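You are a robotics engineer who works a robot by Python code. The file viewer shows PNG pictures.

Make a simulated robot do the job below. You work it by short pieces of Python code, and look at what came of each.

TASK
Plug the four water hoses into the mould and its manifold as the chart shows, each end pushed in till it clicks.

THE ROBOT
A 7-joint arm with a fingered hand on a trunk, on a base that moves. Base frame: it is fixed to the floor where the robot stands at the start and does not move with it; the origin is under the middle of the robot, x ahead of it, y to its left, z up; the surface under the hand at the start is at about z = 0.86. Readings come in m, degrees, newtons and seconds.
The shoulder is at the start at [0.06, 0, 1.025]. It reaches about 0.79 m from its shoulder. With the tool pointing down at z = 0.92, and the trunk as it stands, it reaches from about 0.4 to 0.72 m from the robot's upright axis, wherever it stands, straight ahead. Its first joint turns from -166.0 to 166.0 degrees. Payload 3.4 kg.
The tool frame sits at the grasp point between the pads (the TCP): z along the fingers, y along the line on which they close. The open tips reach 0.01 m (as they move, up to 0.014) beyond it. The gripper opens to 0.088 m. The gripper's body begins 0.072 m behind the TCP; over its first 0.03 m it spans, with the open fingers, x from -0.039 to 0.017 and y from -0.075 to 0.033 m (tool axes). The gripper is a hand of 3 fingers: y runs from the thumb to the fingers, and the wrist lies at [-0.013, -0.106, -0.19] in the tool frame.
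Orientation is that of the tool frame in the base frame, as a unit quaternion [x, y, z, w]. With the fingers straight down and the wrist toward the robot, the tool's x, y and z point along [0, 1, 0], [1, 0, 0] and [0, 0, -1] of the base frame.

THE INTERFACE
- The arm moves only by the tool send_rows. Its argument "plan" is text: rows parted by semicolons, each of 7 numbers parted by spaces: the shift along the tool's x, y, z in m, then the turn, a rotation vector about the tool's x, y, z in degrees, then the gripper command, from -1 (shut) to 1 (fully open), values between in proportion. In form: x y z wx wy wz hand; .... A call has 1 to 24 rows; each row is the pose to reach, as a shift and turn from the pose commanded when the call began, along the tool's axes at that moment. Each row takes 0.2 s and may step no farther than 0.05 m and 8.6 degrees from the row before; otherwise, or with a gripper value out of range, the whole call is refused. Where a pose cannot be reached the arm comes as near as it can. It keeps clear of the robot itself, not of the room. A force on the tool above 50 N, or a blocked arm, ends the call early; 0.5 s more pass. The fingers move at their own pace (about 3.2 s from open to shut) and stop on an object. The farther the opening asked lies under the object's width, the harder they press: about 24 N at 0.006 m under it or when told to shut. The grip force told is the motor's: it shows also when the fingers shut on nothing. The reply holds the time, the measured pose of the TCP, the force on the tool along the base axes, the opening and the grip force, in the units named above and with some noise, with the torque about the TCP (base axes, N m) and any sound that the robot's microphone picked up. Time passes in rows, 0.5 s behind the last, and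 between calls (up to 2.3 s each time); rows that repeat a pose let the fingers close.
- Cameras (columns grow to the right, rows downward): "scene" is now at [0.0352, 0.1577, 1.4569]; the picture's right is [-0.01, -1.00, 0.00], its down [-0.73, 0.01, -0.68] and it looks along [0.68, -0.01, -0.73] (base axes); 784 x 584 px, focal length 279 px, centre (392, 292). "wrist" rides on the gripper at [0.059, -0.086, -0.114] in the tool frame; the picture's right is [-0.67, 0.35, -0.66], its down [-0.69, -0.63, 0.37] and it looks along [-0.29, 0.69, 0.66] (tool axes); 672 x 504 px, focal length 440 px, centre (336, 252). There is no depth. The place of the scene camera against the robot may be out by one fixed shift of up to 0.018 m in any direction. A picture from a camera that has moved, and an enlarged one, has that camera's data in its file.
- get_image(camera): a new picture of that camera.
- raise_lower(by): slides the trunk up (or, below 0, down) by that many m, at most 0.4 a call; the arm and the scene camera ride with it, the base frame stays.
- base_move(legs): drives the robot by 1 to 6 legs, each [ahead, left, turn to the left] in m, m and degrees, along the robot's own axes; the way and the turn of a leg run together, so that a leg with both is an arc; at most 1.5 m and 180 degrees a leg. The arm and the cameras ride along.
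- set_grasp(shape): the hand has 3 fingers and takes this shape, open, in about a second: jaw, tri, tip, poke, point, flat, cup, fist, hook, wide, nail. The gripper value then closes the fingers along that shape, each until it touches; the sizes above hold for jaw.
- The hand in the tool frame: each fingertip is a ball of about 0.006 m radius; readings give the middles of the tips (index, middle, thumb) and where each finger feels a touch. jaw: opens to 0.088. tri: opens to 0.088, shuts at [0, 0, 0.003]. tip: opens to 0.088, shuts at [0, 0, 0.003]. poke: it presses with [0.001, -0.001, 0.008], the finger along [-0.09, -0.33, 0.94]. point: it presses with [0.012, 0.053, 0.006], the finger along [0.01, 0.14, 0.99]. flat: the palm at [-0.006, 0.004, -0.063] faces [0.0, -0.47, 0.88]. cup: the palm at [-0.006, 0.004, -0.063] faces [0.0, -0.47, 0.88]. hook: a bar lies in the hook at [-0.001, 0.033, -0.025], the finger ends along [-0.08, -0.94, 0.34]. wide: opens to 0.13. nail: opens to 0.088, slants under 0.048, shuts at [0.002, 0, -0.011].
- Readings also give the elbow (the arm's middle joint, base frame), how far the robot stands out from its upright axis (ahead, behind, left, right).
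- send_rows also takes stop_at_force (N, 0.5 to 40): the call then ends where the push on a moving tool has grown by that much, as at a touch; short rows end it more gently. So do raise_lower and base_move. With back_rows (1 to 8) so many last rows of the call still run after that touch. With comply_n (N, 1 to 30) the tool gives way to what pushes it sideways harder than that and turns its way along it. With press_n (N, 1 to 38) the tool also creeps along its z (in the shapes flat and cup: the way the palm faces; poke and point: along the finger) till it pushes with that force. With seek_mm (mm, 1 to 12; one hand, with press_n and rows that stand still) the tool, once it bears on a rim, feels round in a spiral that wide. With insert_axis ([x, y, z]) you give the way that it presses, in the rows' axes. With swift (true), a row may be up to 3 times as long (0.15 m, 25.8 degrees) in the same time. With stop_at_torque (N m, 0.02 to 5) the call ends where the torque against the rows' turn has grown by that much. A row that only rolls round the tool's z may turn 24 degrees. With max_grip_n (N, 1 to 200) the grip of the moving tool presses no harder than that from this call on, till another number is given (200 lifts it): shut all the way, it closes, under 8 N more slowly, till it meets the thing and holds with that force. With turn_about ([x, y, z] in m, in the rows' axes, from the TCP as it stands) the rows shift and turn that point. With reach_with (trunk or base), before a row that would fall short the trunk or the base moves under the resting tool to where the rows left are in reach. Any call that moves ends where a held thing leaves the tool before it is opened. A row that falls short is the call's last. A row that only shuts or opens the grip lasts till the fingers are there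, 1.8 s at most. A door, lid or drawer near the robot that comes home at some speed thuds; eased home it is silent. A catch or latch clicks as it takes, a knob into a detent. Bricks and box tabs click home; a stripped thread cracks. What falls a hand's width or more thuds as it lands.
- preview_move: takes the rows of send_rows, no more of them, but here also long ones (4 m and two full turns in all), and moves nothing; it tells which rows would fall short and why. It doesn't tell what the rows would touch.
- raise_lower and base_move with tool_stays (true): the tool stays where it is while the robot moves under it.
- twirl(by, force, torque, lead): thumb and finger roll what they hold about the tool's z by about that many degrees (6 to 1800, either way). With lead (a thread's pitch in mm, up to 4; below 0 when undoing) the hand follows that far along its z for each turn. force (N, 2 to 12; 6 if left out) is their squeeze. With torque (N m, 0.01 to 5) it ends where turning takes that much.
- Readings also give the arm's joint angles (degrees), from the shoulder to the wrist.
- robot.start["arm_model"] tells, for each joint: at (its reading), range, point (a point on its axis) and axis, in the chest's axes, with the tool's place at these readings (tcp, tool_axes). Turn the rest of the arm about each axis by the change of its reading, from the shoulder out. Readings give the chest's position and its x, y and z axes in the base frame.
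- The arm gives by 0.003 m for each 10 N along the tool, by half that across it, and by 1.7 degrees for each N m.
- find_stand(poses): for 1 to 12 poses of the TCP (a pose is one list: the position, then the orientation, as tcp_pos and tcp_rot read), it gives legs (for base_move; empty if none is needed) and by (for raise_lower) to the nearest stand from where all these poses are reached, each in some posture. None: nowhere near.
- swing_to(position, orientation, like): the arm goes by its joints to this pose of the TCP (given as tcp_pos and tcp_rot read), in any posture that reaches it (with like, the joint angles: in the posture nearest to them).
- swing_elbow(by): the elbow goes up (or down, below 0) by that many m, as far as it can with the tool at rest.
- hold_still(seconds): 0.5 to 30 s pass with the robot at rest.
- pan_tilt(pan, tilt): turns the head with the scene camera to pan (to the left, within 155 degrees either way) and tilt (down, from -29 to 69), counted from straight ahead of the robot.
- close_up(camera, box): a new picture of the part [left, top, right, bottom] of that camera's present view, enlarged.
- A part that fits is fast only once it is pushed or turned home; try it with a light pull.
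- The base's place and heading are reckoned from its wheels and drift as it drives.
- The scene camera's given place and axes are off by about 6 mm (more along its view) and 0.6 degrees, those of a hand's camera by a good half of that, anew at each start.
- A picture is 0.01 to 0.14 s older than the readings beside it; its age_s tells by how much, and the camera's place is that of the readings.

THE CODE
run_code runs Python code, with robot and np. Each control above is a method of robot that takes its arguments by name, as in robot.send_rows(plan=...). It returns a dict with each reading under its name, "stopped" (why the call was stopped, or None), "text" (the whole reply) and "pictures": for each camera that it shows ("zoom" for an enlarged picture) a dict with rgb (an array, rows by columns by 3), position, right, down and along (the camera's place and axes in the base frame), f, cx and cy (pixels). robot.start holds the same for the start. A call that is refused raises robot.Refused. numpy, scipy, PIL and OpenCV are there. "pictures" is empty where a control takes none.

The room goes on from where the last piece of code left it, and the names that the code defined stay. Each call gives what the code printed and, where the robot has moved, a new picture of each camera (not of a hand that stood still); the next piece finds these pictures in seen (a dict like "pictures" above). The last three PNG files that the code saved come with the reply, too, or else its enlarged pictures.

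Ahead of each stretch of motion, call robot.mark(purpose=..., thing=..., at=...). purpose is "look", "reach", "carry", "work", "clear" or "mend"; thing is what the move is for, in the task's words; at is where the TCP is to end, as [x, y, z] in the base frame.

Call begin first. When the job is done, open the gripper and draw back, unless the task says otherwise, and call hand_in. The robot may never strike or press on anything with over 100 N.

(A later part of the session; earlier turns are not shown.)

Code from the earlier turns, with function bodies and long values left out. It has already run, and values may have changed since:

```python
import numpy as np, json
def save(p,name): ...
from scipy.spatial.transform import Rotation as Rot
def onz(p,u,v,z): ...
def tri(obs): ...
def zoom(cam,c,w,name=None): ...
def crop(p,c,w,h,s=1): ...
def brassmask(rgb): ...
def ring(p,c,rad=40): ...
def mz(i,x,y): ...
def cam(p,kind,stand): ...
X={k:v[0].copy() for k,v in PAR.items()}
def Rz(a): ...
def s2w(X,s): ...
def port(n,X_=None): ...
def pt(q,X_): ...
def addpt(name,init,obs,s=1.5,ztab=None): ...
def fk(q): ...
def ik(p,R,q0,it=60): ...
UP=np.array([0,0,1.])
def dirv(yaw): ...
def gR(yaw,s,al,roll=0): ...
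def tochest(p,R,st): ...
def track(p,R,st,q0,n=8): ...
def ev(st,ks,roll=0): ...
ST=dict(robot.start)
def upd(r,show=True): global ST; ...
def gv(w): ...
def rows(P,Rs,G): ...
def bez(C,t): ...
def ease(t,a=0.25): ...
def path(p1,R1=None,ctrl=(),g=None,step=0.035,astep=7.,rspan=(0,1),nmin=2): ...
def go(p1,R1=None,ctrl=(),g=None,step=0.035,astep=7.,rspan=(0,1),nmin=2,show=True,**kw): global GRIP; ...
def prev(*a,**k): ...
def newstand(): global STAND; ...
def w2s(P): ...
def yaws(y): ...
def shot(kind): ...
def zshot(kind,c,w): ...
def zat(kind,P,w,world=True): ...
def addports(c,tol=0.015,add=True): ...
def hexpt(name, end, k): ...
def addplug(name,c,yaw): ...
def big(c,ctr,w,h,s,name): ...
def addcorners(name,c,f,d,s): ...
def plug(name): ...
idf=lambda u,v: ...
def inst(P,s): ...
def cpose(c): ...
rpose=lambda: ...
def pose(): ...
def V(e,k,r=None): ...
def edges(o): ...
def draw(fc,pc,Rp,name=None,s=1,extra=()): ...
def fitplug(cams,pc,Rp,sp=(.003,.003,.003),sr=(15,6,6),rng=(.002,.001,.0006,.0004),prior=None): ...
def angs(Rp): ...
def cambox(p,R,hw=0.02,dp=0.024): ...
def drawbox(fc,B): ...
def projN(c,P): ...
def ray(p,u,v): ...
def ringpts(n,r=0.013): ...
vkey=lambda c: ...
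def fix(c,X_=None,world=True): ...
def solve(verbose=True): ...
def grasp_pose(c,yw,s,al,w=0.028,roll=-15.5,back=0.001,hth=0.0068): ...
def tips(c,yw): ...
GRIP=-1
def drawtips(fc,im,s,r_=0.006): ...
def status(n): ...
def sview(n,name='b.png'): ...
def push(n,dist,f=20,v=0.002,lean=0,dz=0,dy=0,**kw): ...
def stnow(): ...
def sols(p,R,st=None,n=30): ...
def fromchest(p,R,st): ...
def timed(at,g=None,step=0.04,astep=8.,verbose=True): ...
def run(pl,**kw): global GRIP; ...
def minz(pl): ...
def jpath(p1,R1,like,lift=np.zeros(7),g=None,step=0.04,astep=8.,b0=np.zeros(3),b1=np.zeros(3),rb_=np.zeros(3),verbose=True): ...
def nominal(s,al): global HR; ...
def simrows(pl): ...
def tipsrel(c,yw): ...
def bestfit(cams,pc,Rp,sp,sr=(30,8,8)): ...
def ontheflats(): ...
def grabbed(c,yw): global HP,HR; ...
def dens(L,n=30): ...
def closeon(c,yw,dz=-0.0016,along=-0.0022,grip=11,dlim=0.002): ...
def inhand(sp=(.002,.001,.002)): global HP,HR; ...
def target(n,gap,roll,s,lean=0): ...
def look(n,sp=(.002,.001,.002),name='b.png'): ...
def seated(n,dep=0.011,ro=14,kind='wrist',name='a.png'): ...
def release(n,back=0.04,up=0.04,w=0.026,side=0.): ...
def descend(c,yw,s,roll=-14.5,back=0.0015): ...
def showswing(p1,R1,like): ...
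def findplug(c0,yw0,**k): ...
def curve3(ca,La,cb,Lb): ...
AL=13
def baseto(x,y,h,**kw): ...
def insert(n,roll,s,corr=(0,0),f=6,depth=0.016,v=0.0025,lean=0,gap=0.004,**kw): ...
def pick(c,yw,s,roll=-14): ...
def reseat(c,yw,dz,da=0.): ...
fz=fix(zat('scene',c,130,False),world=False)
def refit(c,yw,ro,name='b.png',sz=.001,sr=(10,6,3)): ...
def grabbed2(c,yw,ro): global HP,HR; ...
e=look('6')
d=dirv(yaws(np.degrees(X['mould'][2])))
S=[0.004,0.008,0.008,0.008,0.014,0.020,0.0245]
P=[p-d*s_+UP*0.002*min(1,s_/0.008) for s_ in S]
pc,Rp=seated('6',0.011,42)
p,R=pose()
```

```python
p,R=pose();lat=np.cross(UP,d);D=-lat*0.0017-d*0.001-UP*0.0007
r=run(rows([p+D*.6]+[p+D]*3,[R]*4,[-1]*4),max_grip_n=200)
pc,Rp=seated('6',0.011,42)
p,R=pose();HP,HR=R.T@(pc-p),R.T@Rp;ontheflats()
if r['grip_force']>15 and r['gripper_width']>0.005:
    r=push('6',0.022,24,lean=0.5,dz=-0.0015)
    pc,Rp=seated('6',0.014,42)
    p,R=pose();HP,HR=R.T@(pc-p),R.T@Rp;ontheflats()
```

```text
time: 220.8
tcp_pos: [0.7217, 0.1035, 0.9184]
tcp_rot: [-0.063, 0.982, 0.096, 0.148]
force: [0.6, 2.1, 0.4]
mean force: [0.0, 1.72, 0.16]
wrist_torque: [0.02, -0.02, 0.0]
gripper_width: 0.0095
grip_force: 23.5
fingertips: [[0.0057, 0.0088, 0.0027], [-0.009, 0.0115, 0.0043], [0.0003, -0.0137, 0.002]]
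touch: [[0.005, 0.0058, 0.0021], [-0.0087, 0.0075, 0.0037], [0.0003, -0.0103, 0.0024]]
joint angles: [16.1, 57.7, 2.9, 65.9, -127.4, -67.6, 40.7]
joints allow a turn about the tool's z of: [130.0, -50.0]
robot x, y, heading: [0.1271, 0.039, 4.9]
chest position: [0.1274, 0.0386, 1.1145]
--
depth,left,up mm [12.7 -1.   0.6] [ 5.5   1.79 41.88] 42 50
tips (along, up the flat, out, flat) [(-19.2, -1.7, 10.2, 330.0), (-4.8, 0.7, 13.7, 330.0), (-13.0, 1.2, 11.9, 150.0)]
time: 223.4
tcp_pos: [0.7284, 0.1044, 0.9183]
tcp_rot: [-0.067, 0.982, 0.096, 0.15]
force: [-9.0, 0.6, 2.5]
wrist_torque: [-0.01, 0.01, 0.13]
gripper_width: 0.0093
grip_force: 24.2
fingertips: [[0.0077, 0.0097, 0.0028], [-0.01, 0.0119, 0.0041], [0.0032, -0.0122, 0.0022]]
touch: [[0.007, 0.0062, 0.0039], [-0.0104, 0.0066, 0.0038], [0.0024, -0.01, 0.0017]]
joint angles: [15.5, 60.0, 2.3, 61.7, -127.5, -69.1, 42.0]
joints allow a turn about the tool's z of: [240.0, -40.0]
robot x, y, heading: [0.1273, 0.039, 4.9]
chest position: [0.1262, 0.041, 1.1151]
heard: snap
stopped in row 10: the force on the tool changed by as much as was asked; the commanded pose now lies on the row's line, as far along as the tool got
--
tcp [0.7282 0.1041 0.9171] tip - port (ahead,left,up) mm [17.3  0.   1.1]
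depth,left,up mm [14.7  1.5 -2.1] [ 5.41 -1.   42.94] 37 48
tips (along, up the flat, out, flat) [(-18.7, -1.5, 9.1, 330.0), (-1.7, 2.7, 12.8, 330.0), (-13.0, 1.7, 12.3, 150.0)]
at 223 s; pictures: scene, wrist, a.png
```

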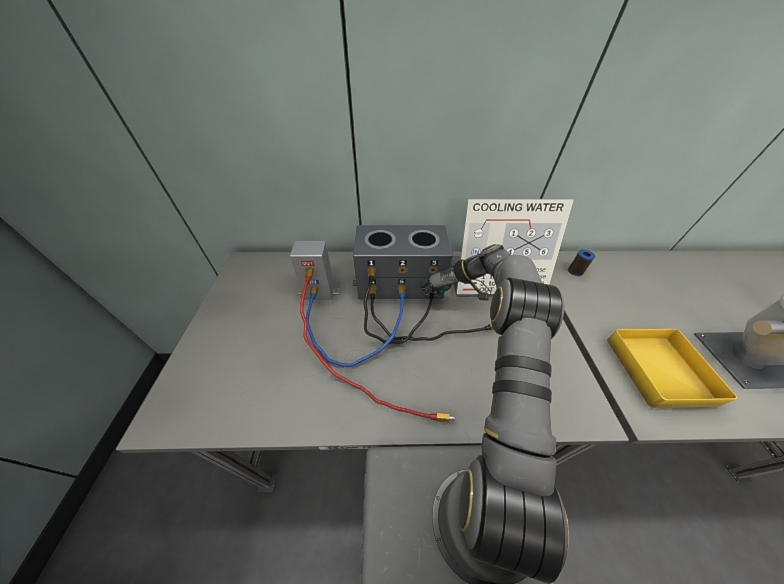

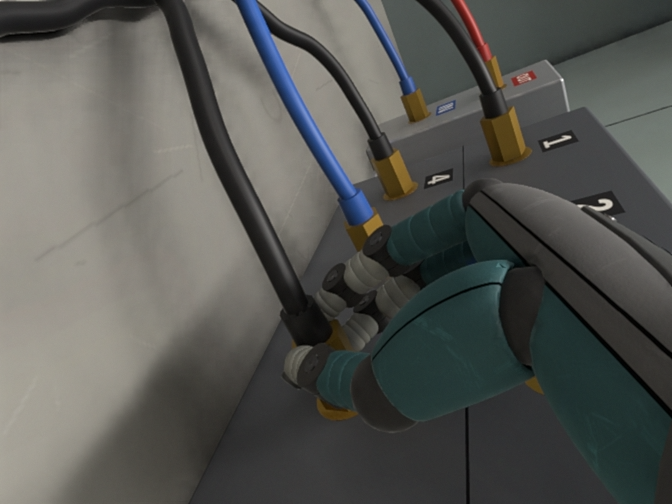

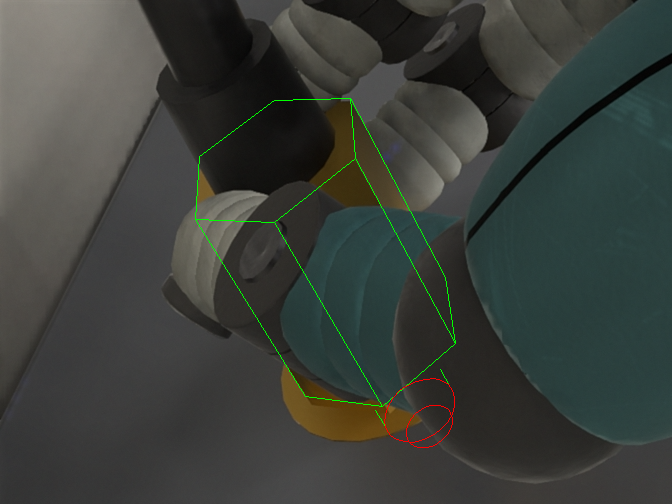

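```python
r=push('6',-0.009,16,v=0.003)
sview('6')
sc=fix(shot('scene'),world=False)
```

```text
time: 224.5
tcp_pos: [0.7264, 0.1034, 0.9178]
tcp_rot: [-0.064, 0.981, 0.097, 0.154]
force: [7.7, 1.6, 1.6]
wrist_torque: [0.0, -0.04, 0.01]
gripper_width: 0.009
grip_force: 24.1
fingertips: [[0.0065, 0.009, 0.0026], [-0.0108, 0.0102, 0.0045], [0.0008, -0.0133, 0.0024]]
touch: [[0.0058, 0.0066, 0.0025], [-0.0105, 0.0083, 0.0041], [0.0016, -0.0101, 0.0015]]
joint angles: [15.8, 58.2, 2.5, 65.1, -126.7, -67.7, 40.3]
joints allow a turn about the tool's z of: [130.0, -50.0]
robot x, y, heading: [0.1273, 0.039, 4.9]
chest position: [0.1284, 0.0397, 1.1151]
--
tcp [0.7275 0.1031 0.9165] tip - port (ahead,left,up) mm [14.   0.2 -2.4]
at 224 s; pictures: scene, wrist, b.png
```

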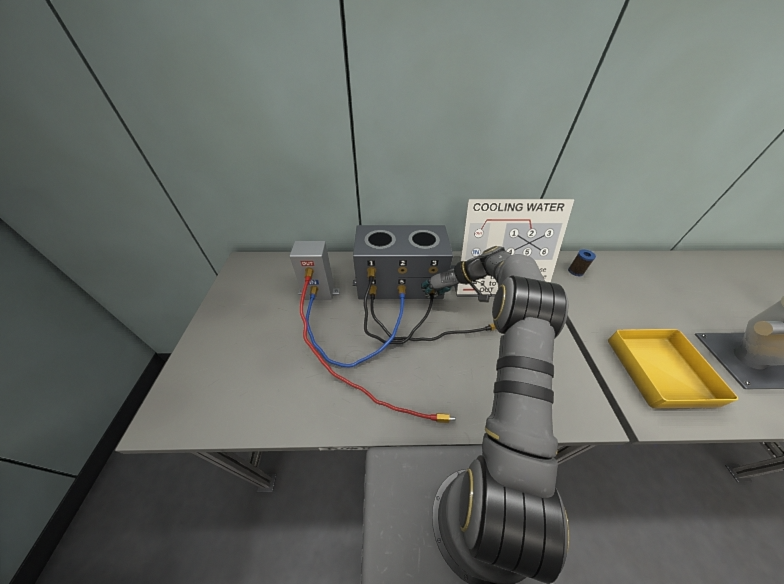

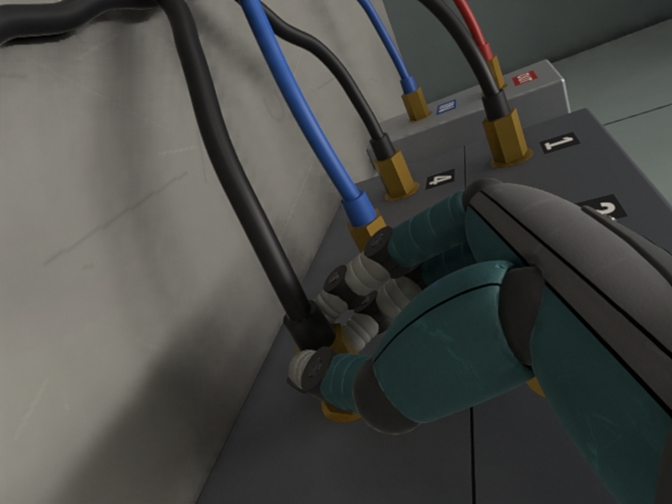

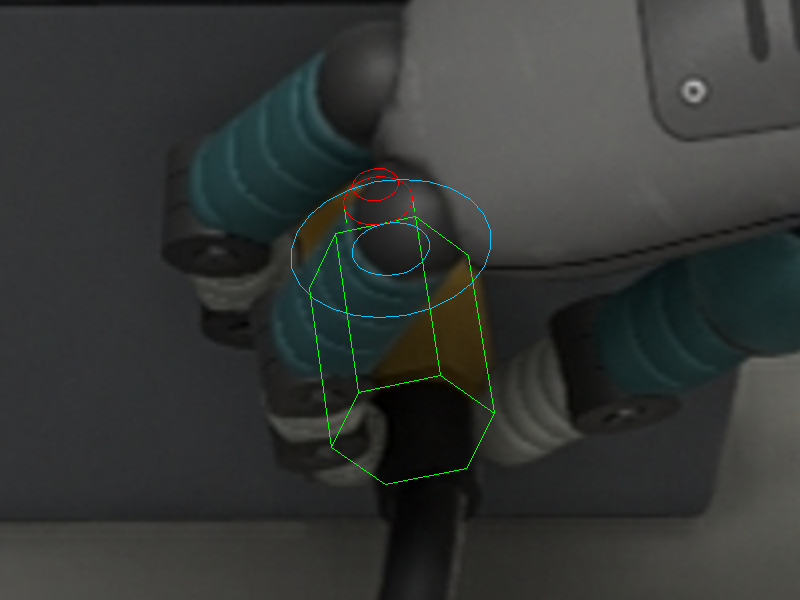

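```python
r=release('6',0.035,0.035,w=0.024,side=-0.01)
pc,Rp=seated('6',0.016,42)
best=None
for ro_ in (0,15,30,45):
    o=fitplug([fz],np.array([0.655,-0.087,0.869]),Rz(np.radians(-65))@Rot.from_rotvec([np.radians(ro_),0,0]).as_matrix(),sp=(.01,.01,.001),sr=(30,2,10))
    print(o[0],angs(o[1]),o[2:])
    if best is None or o[2]>best[2]: best=o
u=projN(fz,best[0])*3;draw(fz,best[0],best[1],None,3).crop((int(u[0]-336),int(u[1]-252),int(u[0]+336),int(u[1]+252))).save('b.png')
z2=robot.close_up(camera='scene',box=[350,240,530,375])['pictures']['zoom'];save(z2,'c.png')
```

```text
time: 228.0
tcp_pos: [0.6889, 0.0832, 0.9485]
tcp_rot: [-0.064, 0.981, 0.097, 0.154]
force: [0.9, -0.2, -0.7]
wrist_torque: [-0.01, -0.03, 0.02]
gripper_width: 0.0251
grip_force: 0.0
fingertips: [[0.0051, 0.0187, 0.004], [-0.0098, 0.0179, 0.0029], [-0.0004, -0.0186, 0.0023]]
joint angles: [18.6, 47.0, 1.7, 78.9, -126.1, -68.5, 36.2]
joints allow a turn about the tool's z of: [130.0, -240.0]
robot x, y, heading: [0.1271, 0.039, 4.9]
chest position: [0.127, 0.0389, 1.1146]
--
depth,left,up mm [15.7 -0.  -0.2] [ 6.09  0.55 42.07] 61 63
[ 0.6544 -0.0862  0.8689] [-66.47   0.02  -1.83] (76, 88)
[ 0.6544 -0.0862  0.8689] [-66.43   0.07  -1.58] (65, 76)
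[ 0.6545 -0.0864  0.8689] [-66.41  -0.04  56.54] (63, 84)
[ 0.6545 -0.0862  0.8689] [-66.02  -0.04  58.91] (63, 76)
at 228 s; pictures: scene, wrist, a.png, b.png, c.png
```

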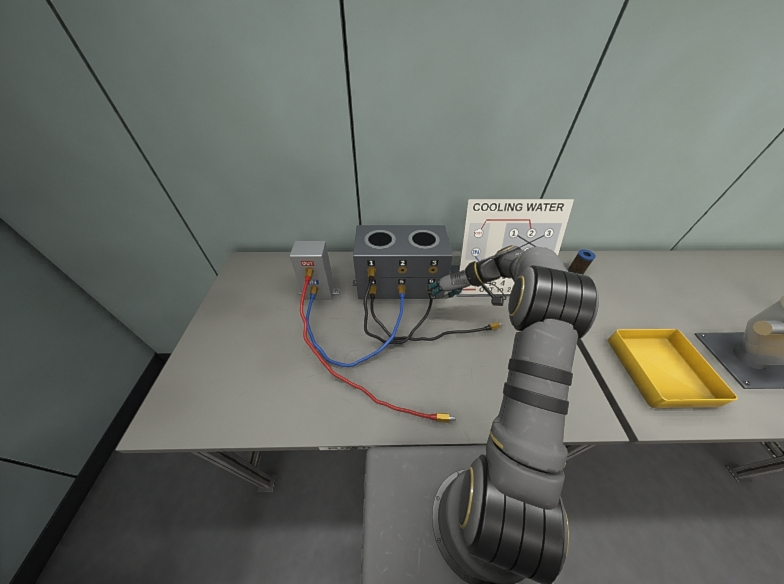

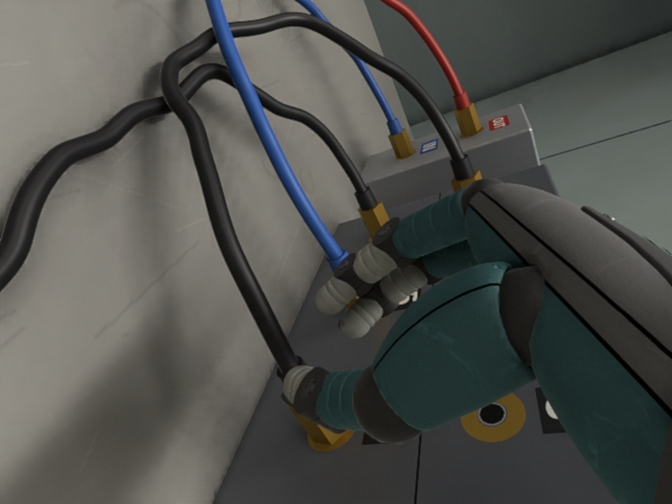

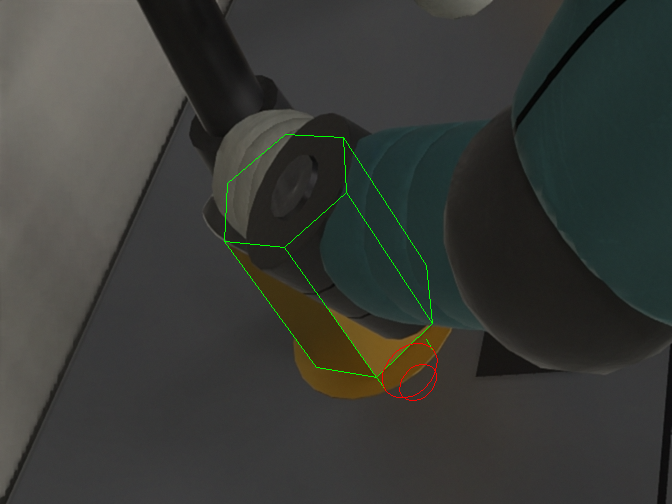

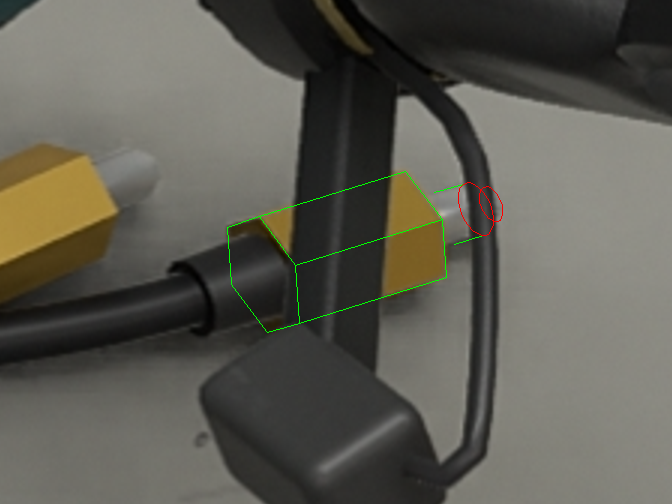

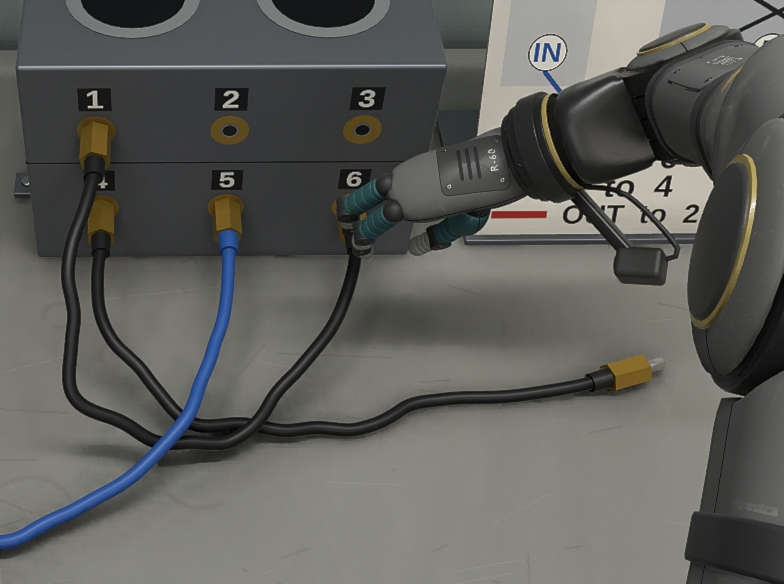

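```python
c,yw,ro=findplug(np.array([0.6544,-0.0862,0]),-66.5,kinds=('scene',),sz=.001,name='a.png')
c=c+np.array([-0.0012,0.0005,0])
tg,Rg=grasp_pose(c,yw,-1,AL,w=0.024,roll=-16,back=0.007,hth=0.0072)
robot.mark(purpose='reach',thing='free end of the black hose in port 4',at=list(map(float,tg)))
pl,g=path(tg+UP*0.022,Rg,ctrl=[np.array([0.645,-0.03,0.955])],g=gv(0.024),step=0.03,astep=7.)
t=robot.preview_move(plan=pl)['text'];print(pl.count(';')+1,t);simrows(pl)
if t.startswith('every'):
    r=run(pl,max_grip_n=8)
    c,yw,ro=refit(c,yw,0,sz=.0006);tips(c,yw)
```

```text
scene [ 0.6552 -0.0863  0.8686] yaw,pitch,roll [-68.13   0.22  -0.1 ] 180 187
15 every row is in reach
fingertips at the last pose, as now bent (base frame): [[0.667, -0.068, 0.899], [0.671, -0.081, 0.903], [0.634, -0.086, 0.892]]
model: q [ 32.  35.   1. 119. -55. -35.  11.] err 0.0 lowest elbow z 1.269
time: 231.7
tcp_pos: [0.6499, -0.0784, 0.8979]
tcp_rot: [0.563, 0.807, 0.05, 0.171]
force: [0.3, 0.1, 0.0]
wrist_torque: [-0.04, 0.01, 0.02]
gripper_width: 0.0251
grip_force: 0.1
fingertips: [[0.0051, 0.0187, 0.004], [-0.0098, 0.0179, 0.0029], [-0.0004, -0.0186, 0.0023]]
joint angles: [31.2, 34.1, -0.1, 119.0, -55.0, -34.9, 11.5]
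joints allow a turn about the tool's z of: [360.0, -300.0]
robot x, y, heading: [0.1271, 0.039, 4.9]
chest position: [0.1267, 0.0388, 1.1146]
--
refit [ 0.654  -0.0853  0.8691] [-68.15   0.09   0.03] (143, 145)
tips rel. plug mm [array([-11.6,  19.2,  28.5]), array([ 2.7, 17.3, 32.6]), array([ -6.5, -17.4,  21. ])]
at 232 s; pictures: scene, wrist, a.png, b.png
```

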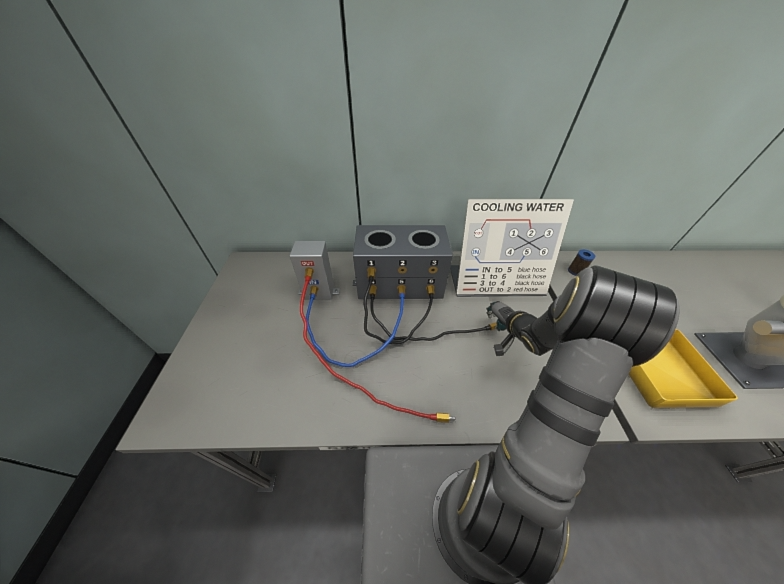

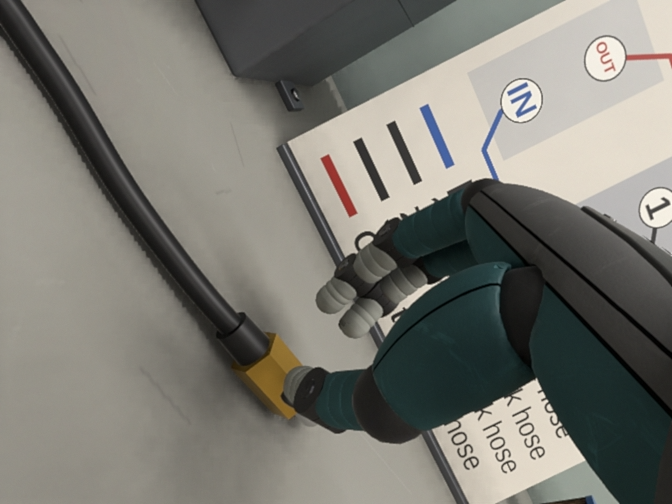

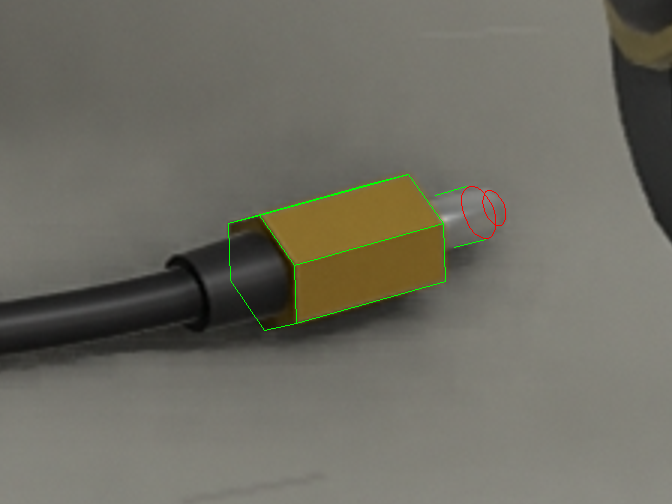

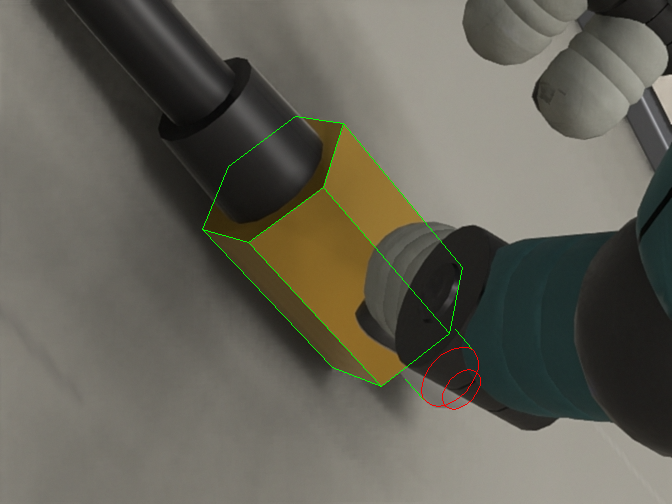

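```python
c,ok=descend(c,yw,-1,roll=-16,back=0.007)
T=tipsrel(c,yw);print(ok,T*1000)
if T[2][2]<0.0 and ('touch' in ST or ST['stopped']):
    closeon(c,yw,dz=-0.0028,along=-0.004,grip=8,dlim=0.0015)
```

```text
time: 233.9
tcp_pos: [0.6504, -0.0794, 0.8754]
tcp_rot: [0.568, 0.804, 0.051, 0.17]
force: [-0.9, 0.1, 1.7]
wrist_torque: [-0.02, 0.04, -0.01]
gripper_width: 0.0226
grip_force: 0.0
fingertips: [[0.0051, 0.0187, 0.004], [-0.0098, 0.0179, 0.0029], [0.0005, -0.0177, 0.0029]]
touch: [-, -, [0.0035, -0.0207, 0.0103]]
joint angles: [32.2, 38.1, 1.1, 118.0, -51.3, -36.2, 7.2]
joints allow a turn about the tool's z of: [360.0, -300.0]
robot x, y, heading: [0.1271, 0.039, 4.9]
chest position: [0.127, 0.0395, 1.1131]
stopped in row 7: the force on the tool changed by as much as was asked; the commanded pose now lies on the row's line, as far along as the tool got
--
[ 0.6507 -0.0791  0.8741] [ 0.6513 -0.0794  0.8742]
wrist [ 0.6544 -0.0866  0.8683] yaw,pitch,roll [-68.22   0.06  -0.18] 78 79
refit [ 0.6544 -0.0866  0.8683] [-68.31   0.1   -0.19] (78, 79)
tips rel. plug mm [array([-11.8,  19.2,   6.2]), array([ 2.5, 17.2, 10.2]), array([ -7.8, -16.4,  -1.9])]
True [[-11.8023  19.2452   6.1617]
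 [  2.4639  17.1668  10.1634]
 [ -7.8104 -16.3525  -1.8508]]
line 0.0032 dz,dl,da [-0.0028 -0.0009  0.0007]
time: 235.2
tcp_pos: [0.6499, -0.0803, 0.8738]
tcp_rot: [0.567, 0.804, 0.053, 0.171]
force: [0.6, 0.8, 3.1]
mean force: [0.1, 0.4, 3.41]
wrist_torque: [0.02, -0.04, -0.01]
gripper_width: 0.0155
grip_force: 8.1
fingertips: [[0.0049, 0.0133, 0.0037], [-0.0101, 0.0127, 0.0038], [-0.0001, -0.0137, 0.002]]
touch: [[0.0052, 0.0109, 0.0045], [-0.0086, 0.0083, 0.0037], [-0.0002, -0.0094, 0.0033]]
joint angles: [32.4, 38.5, 1.0, 117.8, -51.3, -36.6, 6.9]
joints allow a turn about the tool's z of: [360.0, -300.0]
robot x, y, heading: [0.1271, 0.039, 4.9]
chest position: [0.127, 0.0397, 1.1132]
--
[ 0.6556 -0.0857  0.8683] [-67.74   0.14  -0.25] 67 72
in hand [-0.006  -0.0002  0.0059] [-0.9745  0.0122  0.2239]
tips (along, up the flat, out, flat) [(-10.9, -3.5, 13.2, 30.0), (3.7, -0.1, 13.2, 30.0), (-6.8, 5.5, 12.5, 210.0)]
at 235 s; pictures: scene, wrist, b.png, a.png
```

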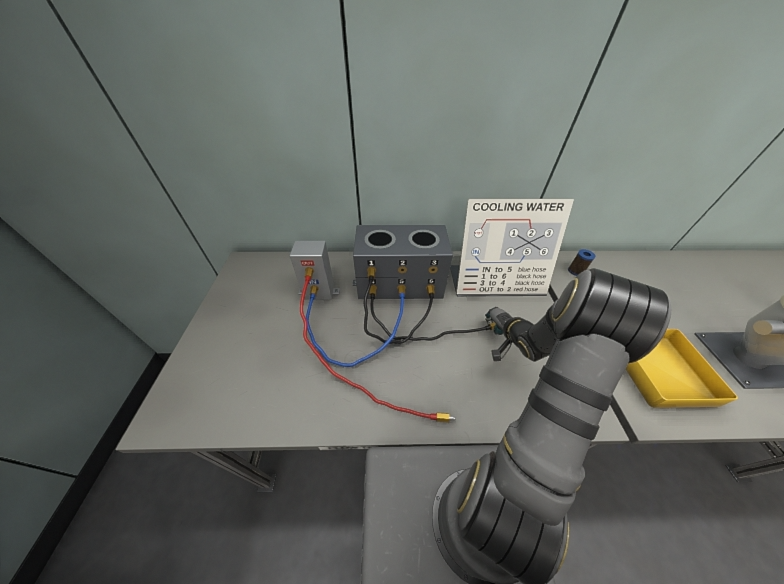

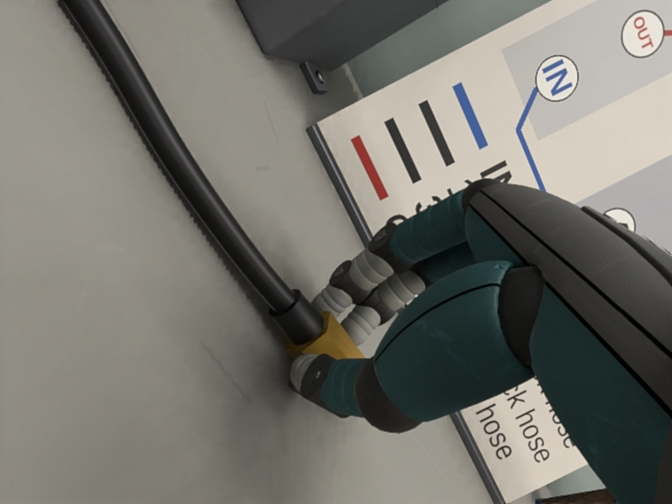

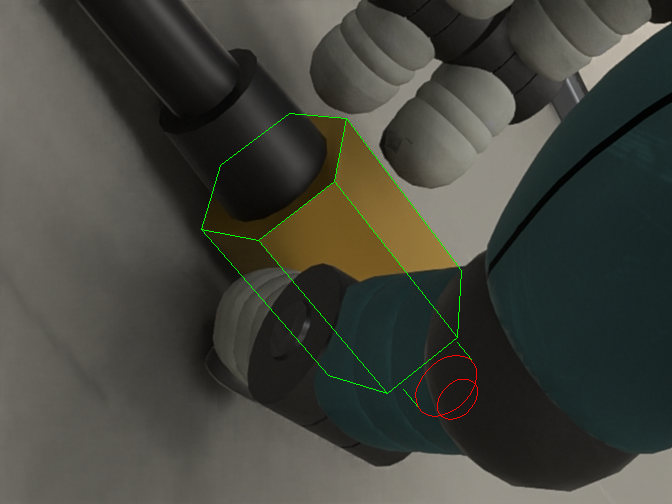

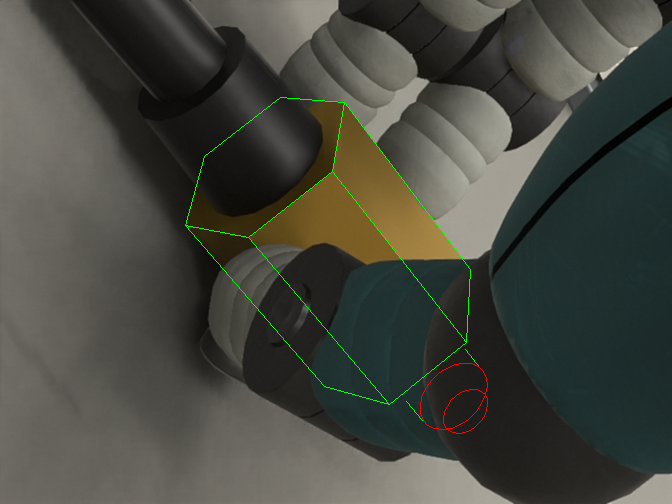

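```python
def seat(ang,dz,f=12):
    p,R=pose();pc,Rp=p+R@HP,R@HR;yw_,_,ro_=angs(Rp);n_=dirv(yw_);th=p+R@np.array(ST['fingertips'][2]);P=[];Rs=[]
    for t in (.3,.65,.9,1):
        Q=Rot.from_rotvec(-n_*np.radians(ang)*t).as_matrix();P.append(th+Q@(p-th)+UP*dz*t);Rs.append(Q@R)
    r=run(rows(P,Rs,[GRIP]*4),stop_at_force=f)
    grabbed2(pc+UP*0.0004,yw_,ro_-ang);return r
r=seat(7,-0.0025)
```

```text
time: 236.3
tcp_pos: [0.6504, -0.079, 0.873]
tcp_rot: [0.563, 0.815, 0.004, 0.14]
force: [1.5, 2.4, 8.8]
wrist_torque: [0.05, -0.03, 0.03]
gripper_width: 0.0155
grip_force: 8.0
fingertips: [[0.0047, 0.0128, 0.0038], [-0.01, 0.0136, 0.003], [0.0001, -0.0129, 0.0022]]
touch: [[0.0039, 0.0103, 0.0036], [-0.01, 0.0095, 0.0031], [0.0002, -0.0103, 0.0029]]
joint angles: [31.1, 37.4, 2.0, 115.2, -56.9, -27.1, 12.7]
joints allow a turn about the tool's z of: [360.0, -300.0]
robot x, y, heading: [0.1271, 0.039, 4.9]
chest position: [0.1267, 0.0398, 1.1132]
--
[ 0.6547 -0.086   0.8698] [-68.24  -0.   -15.13] 85 88
in hand [-0.0069 -0.0001  0.0032] [-0.9738 -0.0013  0.2275]
tips (along, up the flat, out, flat) [(-11.2, -4.4, 12.5, 30.0), (2.9, -0.4, 13.7, 30.0), (-7.1, 0.6, 12.8, 210.0)]
at 236 s; pictures: scene, wrist, a.png
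```

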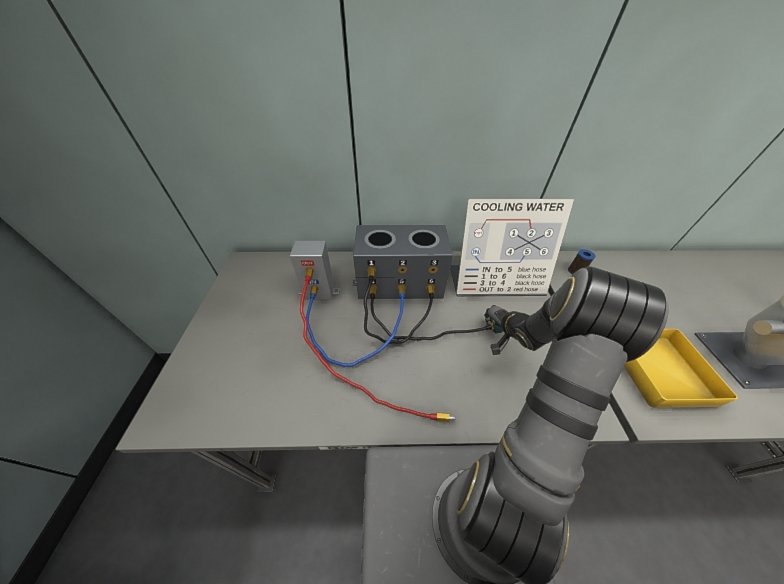

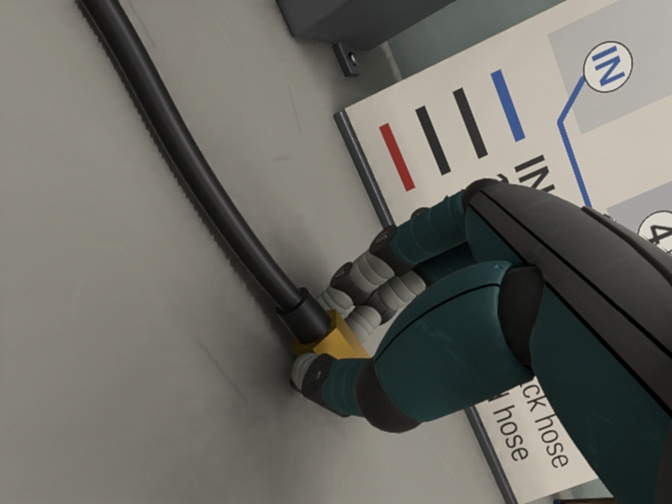

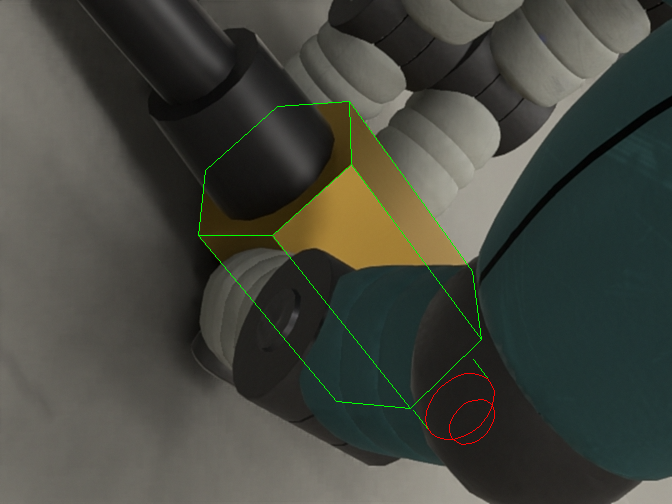

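```python
p,R=pose()
for RL in (-10,-14,-18,-22):
    for ln in (2,4):
        tf,tRf,d=target('3',-0.030,RL,-1,ln);print(RL,ln,end=' ');sols(tf,tRf,n=0)
RL=-16
tp,tR,d=target('3',0.022,RL,-1,3.0);tp=tp+UP*0.001
pl,g=path(tp,tR,ctrl=[p+np.array([-0.003,0.008,0.06]),np.array([0.675,0.03,0.985])],step=0.022,astep=5.5,rspan=(0.08,0.97))
t=robot.preview_move(plan=pl)['text'];print(pl.count(';')+1,t);simrows(pl)
tf,tRf,d=target('3',-0.032,RL,-1,2.5)
print(robot.preview_move(plan=rows([tp,tf],[tR,tRf],[GRIP]*2))['text'])
```

```text
-10 2 wrist [ 0.5883 -0.1273  0.0421] d 0.545
-10 4 wrist [ 0.5825 -0.1273  0.0394] d 0.539
-14 2 wrist [ 0.5886 -0.1387  0.0321] d 0.547
-14 4 wrist [ 0.5832 -0.1387  0.0295] d 0.542
-18 2 wrist [ 0.589  -0.1494  0.0214] d 0.55
-18 4 wrist [ 0.584  -0.1494  0.0187] d 0.545
-22 2 wrist [ 0.5895 -0.1593  0.0099] d 0.553
-22 4 wrist [ 0.5849 -0.1593  0.0073] d 0.549
21 every row is in reach
fingertips at the last pose, as now bent (base frame): [[0.692, 0.112, 0.986], [0.705, 0.113, 0.991], [0.698, 0.087, 0.981]]
model: q [  22.   46.    8.   75. -127.  -72.   46.] err 0.0 lowest elbow z 1.269
every row is in reach
fingertips at the last pose, as now bent (base frame): [[0.746, 0.117, 0.984], [0.759, 0.118, 0.989], [0.751, 0.092, 0.98]]
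at 236 s; pictures: scene, wrist
```

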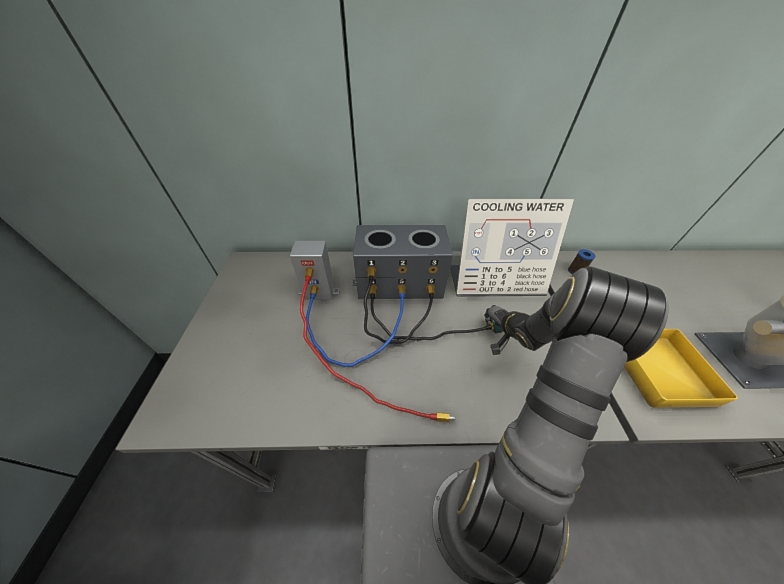

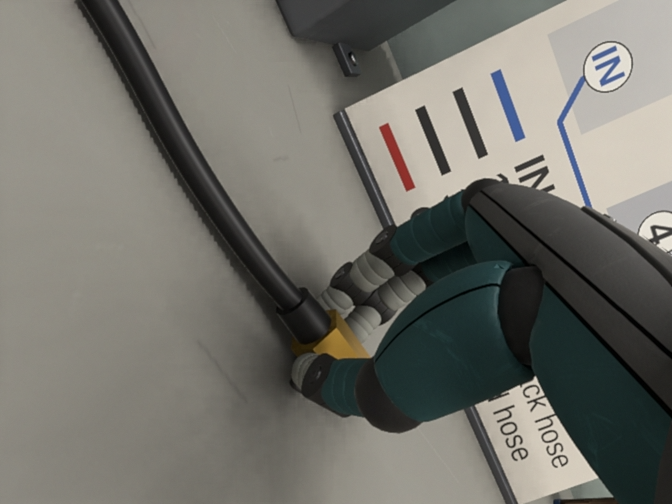

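```python
RL=-14
tp,tR,d=target('3',0.022,RL,-1,4.0);tp=tp+UP*0.004
robot.mark(purpose='carry',thing='black hose end to port 3',at=list(map(float,tp)))
pl,g=path(tp,tR,ctrl=[p+np.array([-0.003,0.008,0.06]),np.array([0.675,0.03,0.985])],step=0.022,astep=5.5,rspan=(0.08,0.97))
r=run(pl,max_grip_n=16)
if not r['stopped']: e=look('3')
```

```text
time: 240.8
tcp_pos: [0.6943, 0.0985, 0.988]
tcp_rot: [-0.035, 0.982, 0.129, 0.134]
force: [-0.2, 0.4, 0.2]
wrist_torque: [0.02, -0.02, 0.03]
gripper_width: 0.0135
grip_force: 16.1
fingertips: [[0.0055, 0.0122, 0.003], [-0.0092, 0.0129, 0.0024], [0.0001, -0.0129, 0.0022]]
touch: [[0.0053, 0.0086, 0.003], [-0.0092, 0.0089, 0.0033], [0.0, -0.009, 0.0021]]
joint angles: [21.0, 45.1, 6.7, 76.0, -127.4, -70.8, 45.4]
joints allow a turn about the tool's z of: [280.0, -240.0]
robot x, y, heading: [0.1271, 0.039, 4.9]
chest position: [0.1278, 0.0394, 1.1129]
--
tcp [0.6959 0.0992 0.988 ] in hand [-0.0064 -0.0008  0.0036] [-0.976   0.0184  0.2169] yaw,pitch,roll [  6.22   4.15 -11.97] inl 73 81
tips (along, up the flat, out, flat) [(-11.5, -3.0, 13.0, 30.0), (2.7, 0.8, 13.7, 30.0), (-6.9, 0.7, 12.0, 210.0)]
port yaw 5.26
tcp [0.6959 0.0992 0.988 ] tip - port (ahead,left,up) mm [-22.3  -1.1  -1.1]
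at 241 s; pictures: scene, wrist, a.png, b.png
```

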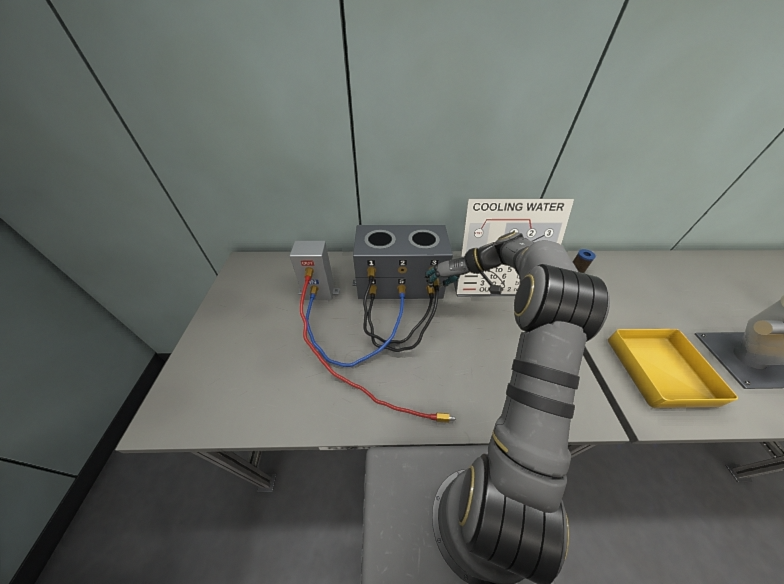

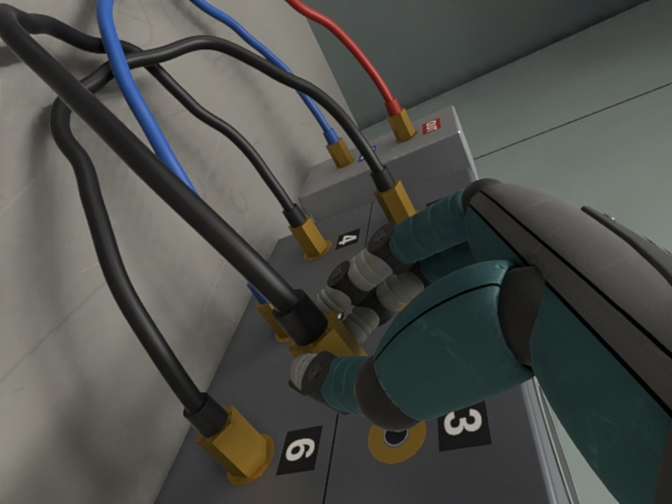

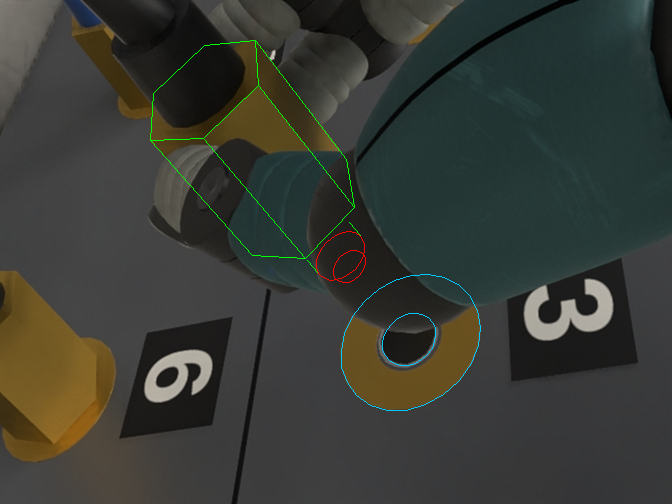

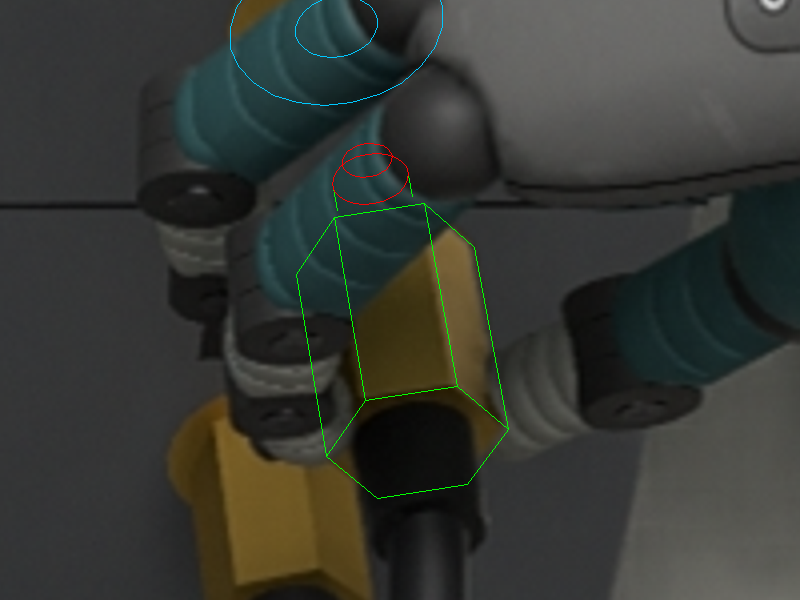

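```python
r,e=insert('3',RL,-1,corr=(0,0.0004),lean=1.5)
e=look('3')
```

```text
time: 243.6
tcp_pos: [0.7255, 0.1039, 0.9906]
tcp_rot: [-0.023, 0.985, 0.126, 0.117]
force: [2.3, 0.1, 0.2]
wrist_torque: [0.0, -0.03, -0.02]
gripper_width: 0.0134
grip_force: 16.1
fingertips: [[0.0059, 0.012, 0.0023], [-0.0095, 0.013, 0.0022], [0.0001, -0.0129, 0.0022]]
touch: [[0.0056, 0.0081, 0.0039], [-0.0087, 0.0094, 0.0037], [0.0001, -0.0095, 0.002]]
joint angles: [18.0, 52.4, 5.1, 62.3, -128.6, -74.1, 53.6]
joints allow a turn about the tool's z of: [230.0, -30.0]
robot x, y, heading: [0.1272, 0.039, 4.9]
chest position: [0.1281, 0.0394, 1.1129]
stopped in row 11: the force on the tool changed by as much as was asked; the commanded pose now lies on the row's line, as far along as the tool got
--
tcp [0.7257 0.1043 0.9905] tip - port (ahead,left,up) mm [ 7.8  0.7 -0.1]
tcp [0.7257 0.1043 0.9905] in hand [-0.0062 -0.001   0.0034] [-0.9814  0.0024  0.1922] yaw,pitch,roll [  4.02   3.08 -11.29] inl 73 76
tips (along, up the flat, out, flat) [(-12.1, -2.3, 12.9, 30.0), (3.0, 0.7, 14.1, 30.0), (-6.4, 1.0, 11.9, 210.0)]
port yaw 5.26
tcp [0.7257 0.1043 0.9905] tip - port (ahead,left,up) mm [ 7.6 -0.2  0.6]
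at 244 s; pictures: scene, wrist, a.png, b.png
```

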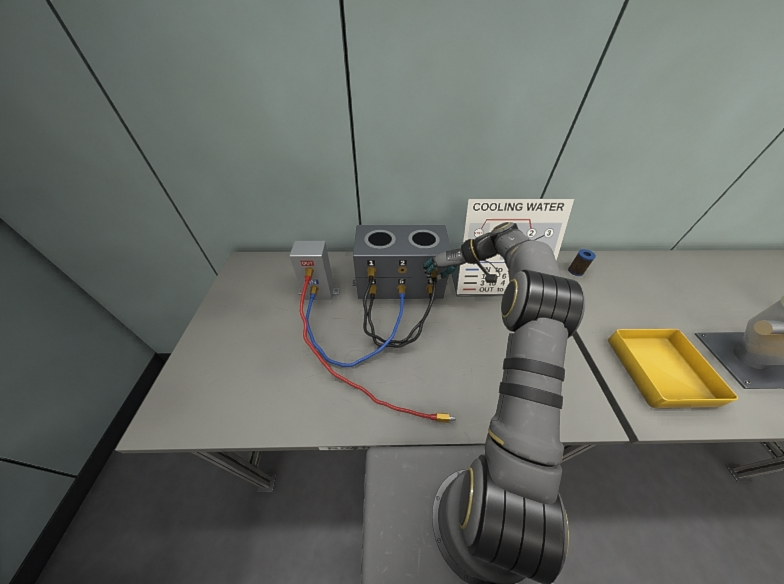

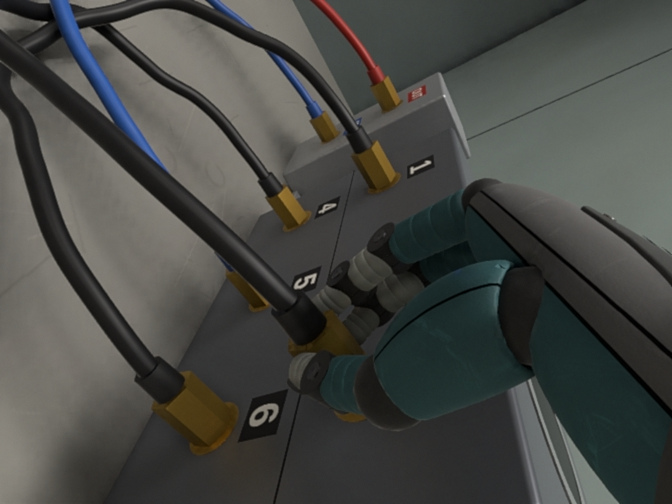

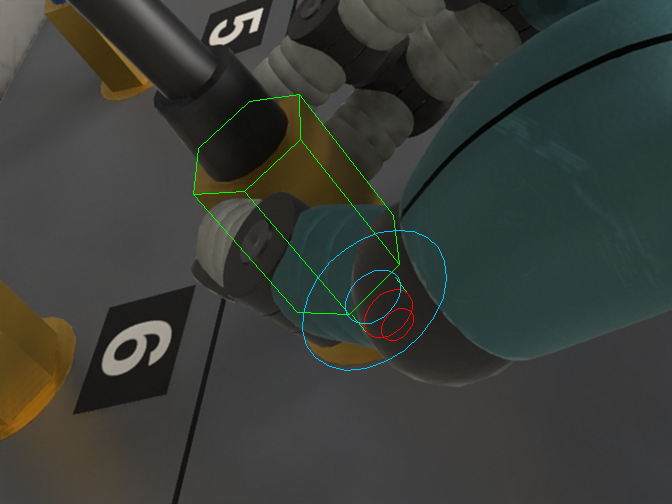

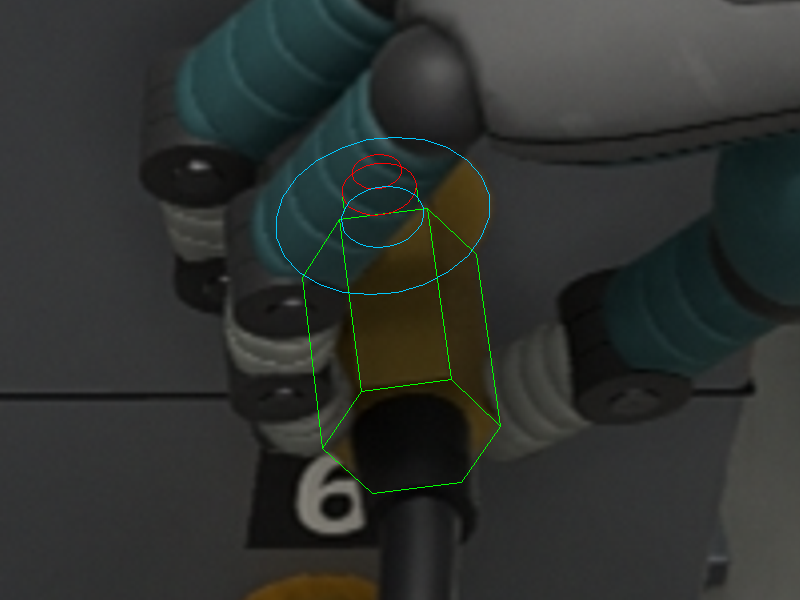

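```python
r=push('3',0.023,26,v=0.003,lean=0.0,dz=-0.002,dy=-0.0005,max_grip_n=200)
pc,Rp=seated('3',0.0135,-11)
p,R=pose();HP,HR=R.T@(pc-p),R.T@Rp;ontheflats()
```

```text
time: 245.6
tcp_pos: [0.7405, 0.1043, 0.993]
tcp_rot: [-0.027, 0.985, 0.128, 0.113]
force: [-17.9, 0.8, 2.3]
wrist_torque: [0.0, 0.04, 0.13]
gripper_width: 0.0122
grip_force: 24.0
fingertips: [[0.0072, 0.0115, 0.0026], [-0.0086, 0.0118, 0.0027], [0.0034, -0.0129, 0.0021]]
touch: [[0.0071, 0.0087, 0.0028], [-0.0096, 0.0088, 0.0048], [0.0039, -0.0086, 0.0018]]
joint angles: [16.7, 58.6, 4.3, 51.3, -129.4, -77.5, 57.8]
joints allow a turn about the tool's z of: [210.0, -10.0]
robot x, y, heading: [0.1271, 0.039, 4.9]
chest position: [0.1254, 0.0392, 1.1133]
heard: snap
--
tcp [0.7412 0.1054 0.9914] tip - port (ahead,left,up) mm [23.1 -0.3  1.3]
depth,left,up mm [14.3 -0.3  0.8] [  4.51   2.3  -14.8 ] 94 98
tips (along, up the flat, out, flat) [(-4.4, -2.3, 12.6, 30.0), (11.1, 0.8, 12.9, 30.0), (-0.9, -0.6, 11.8, 210.0)]
at 246 s; pictures: scene, wrist, a.png
```

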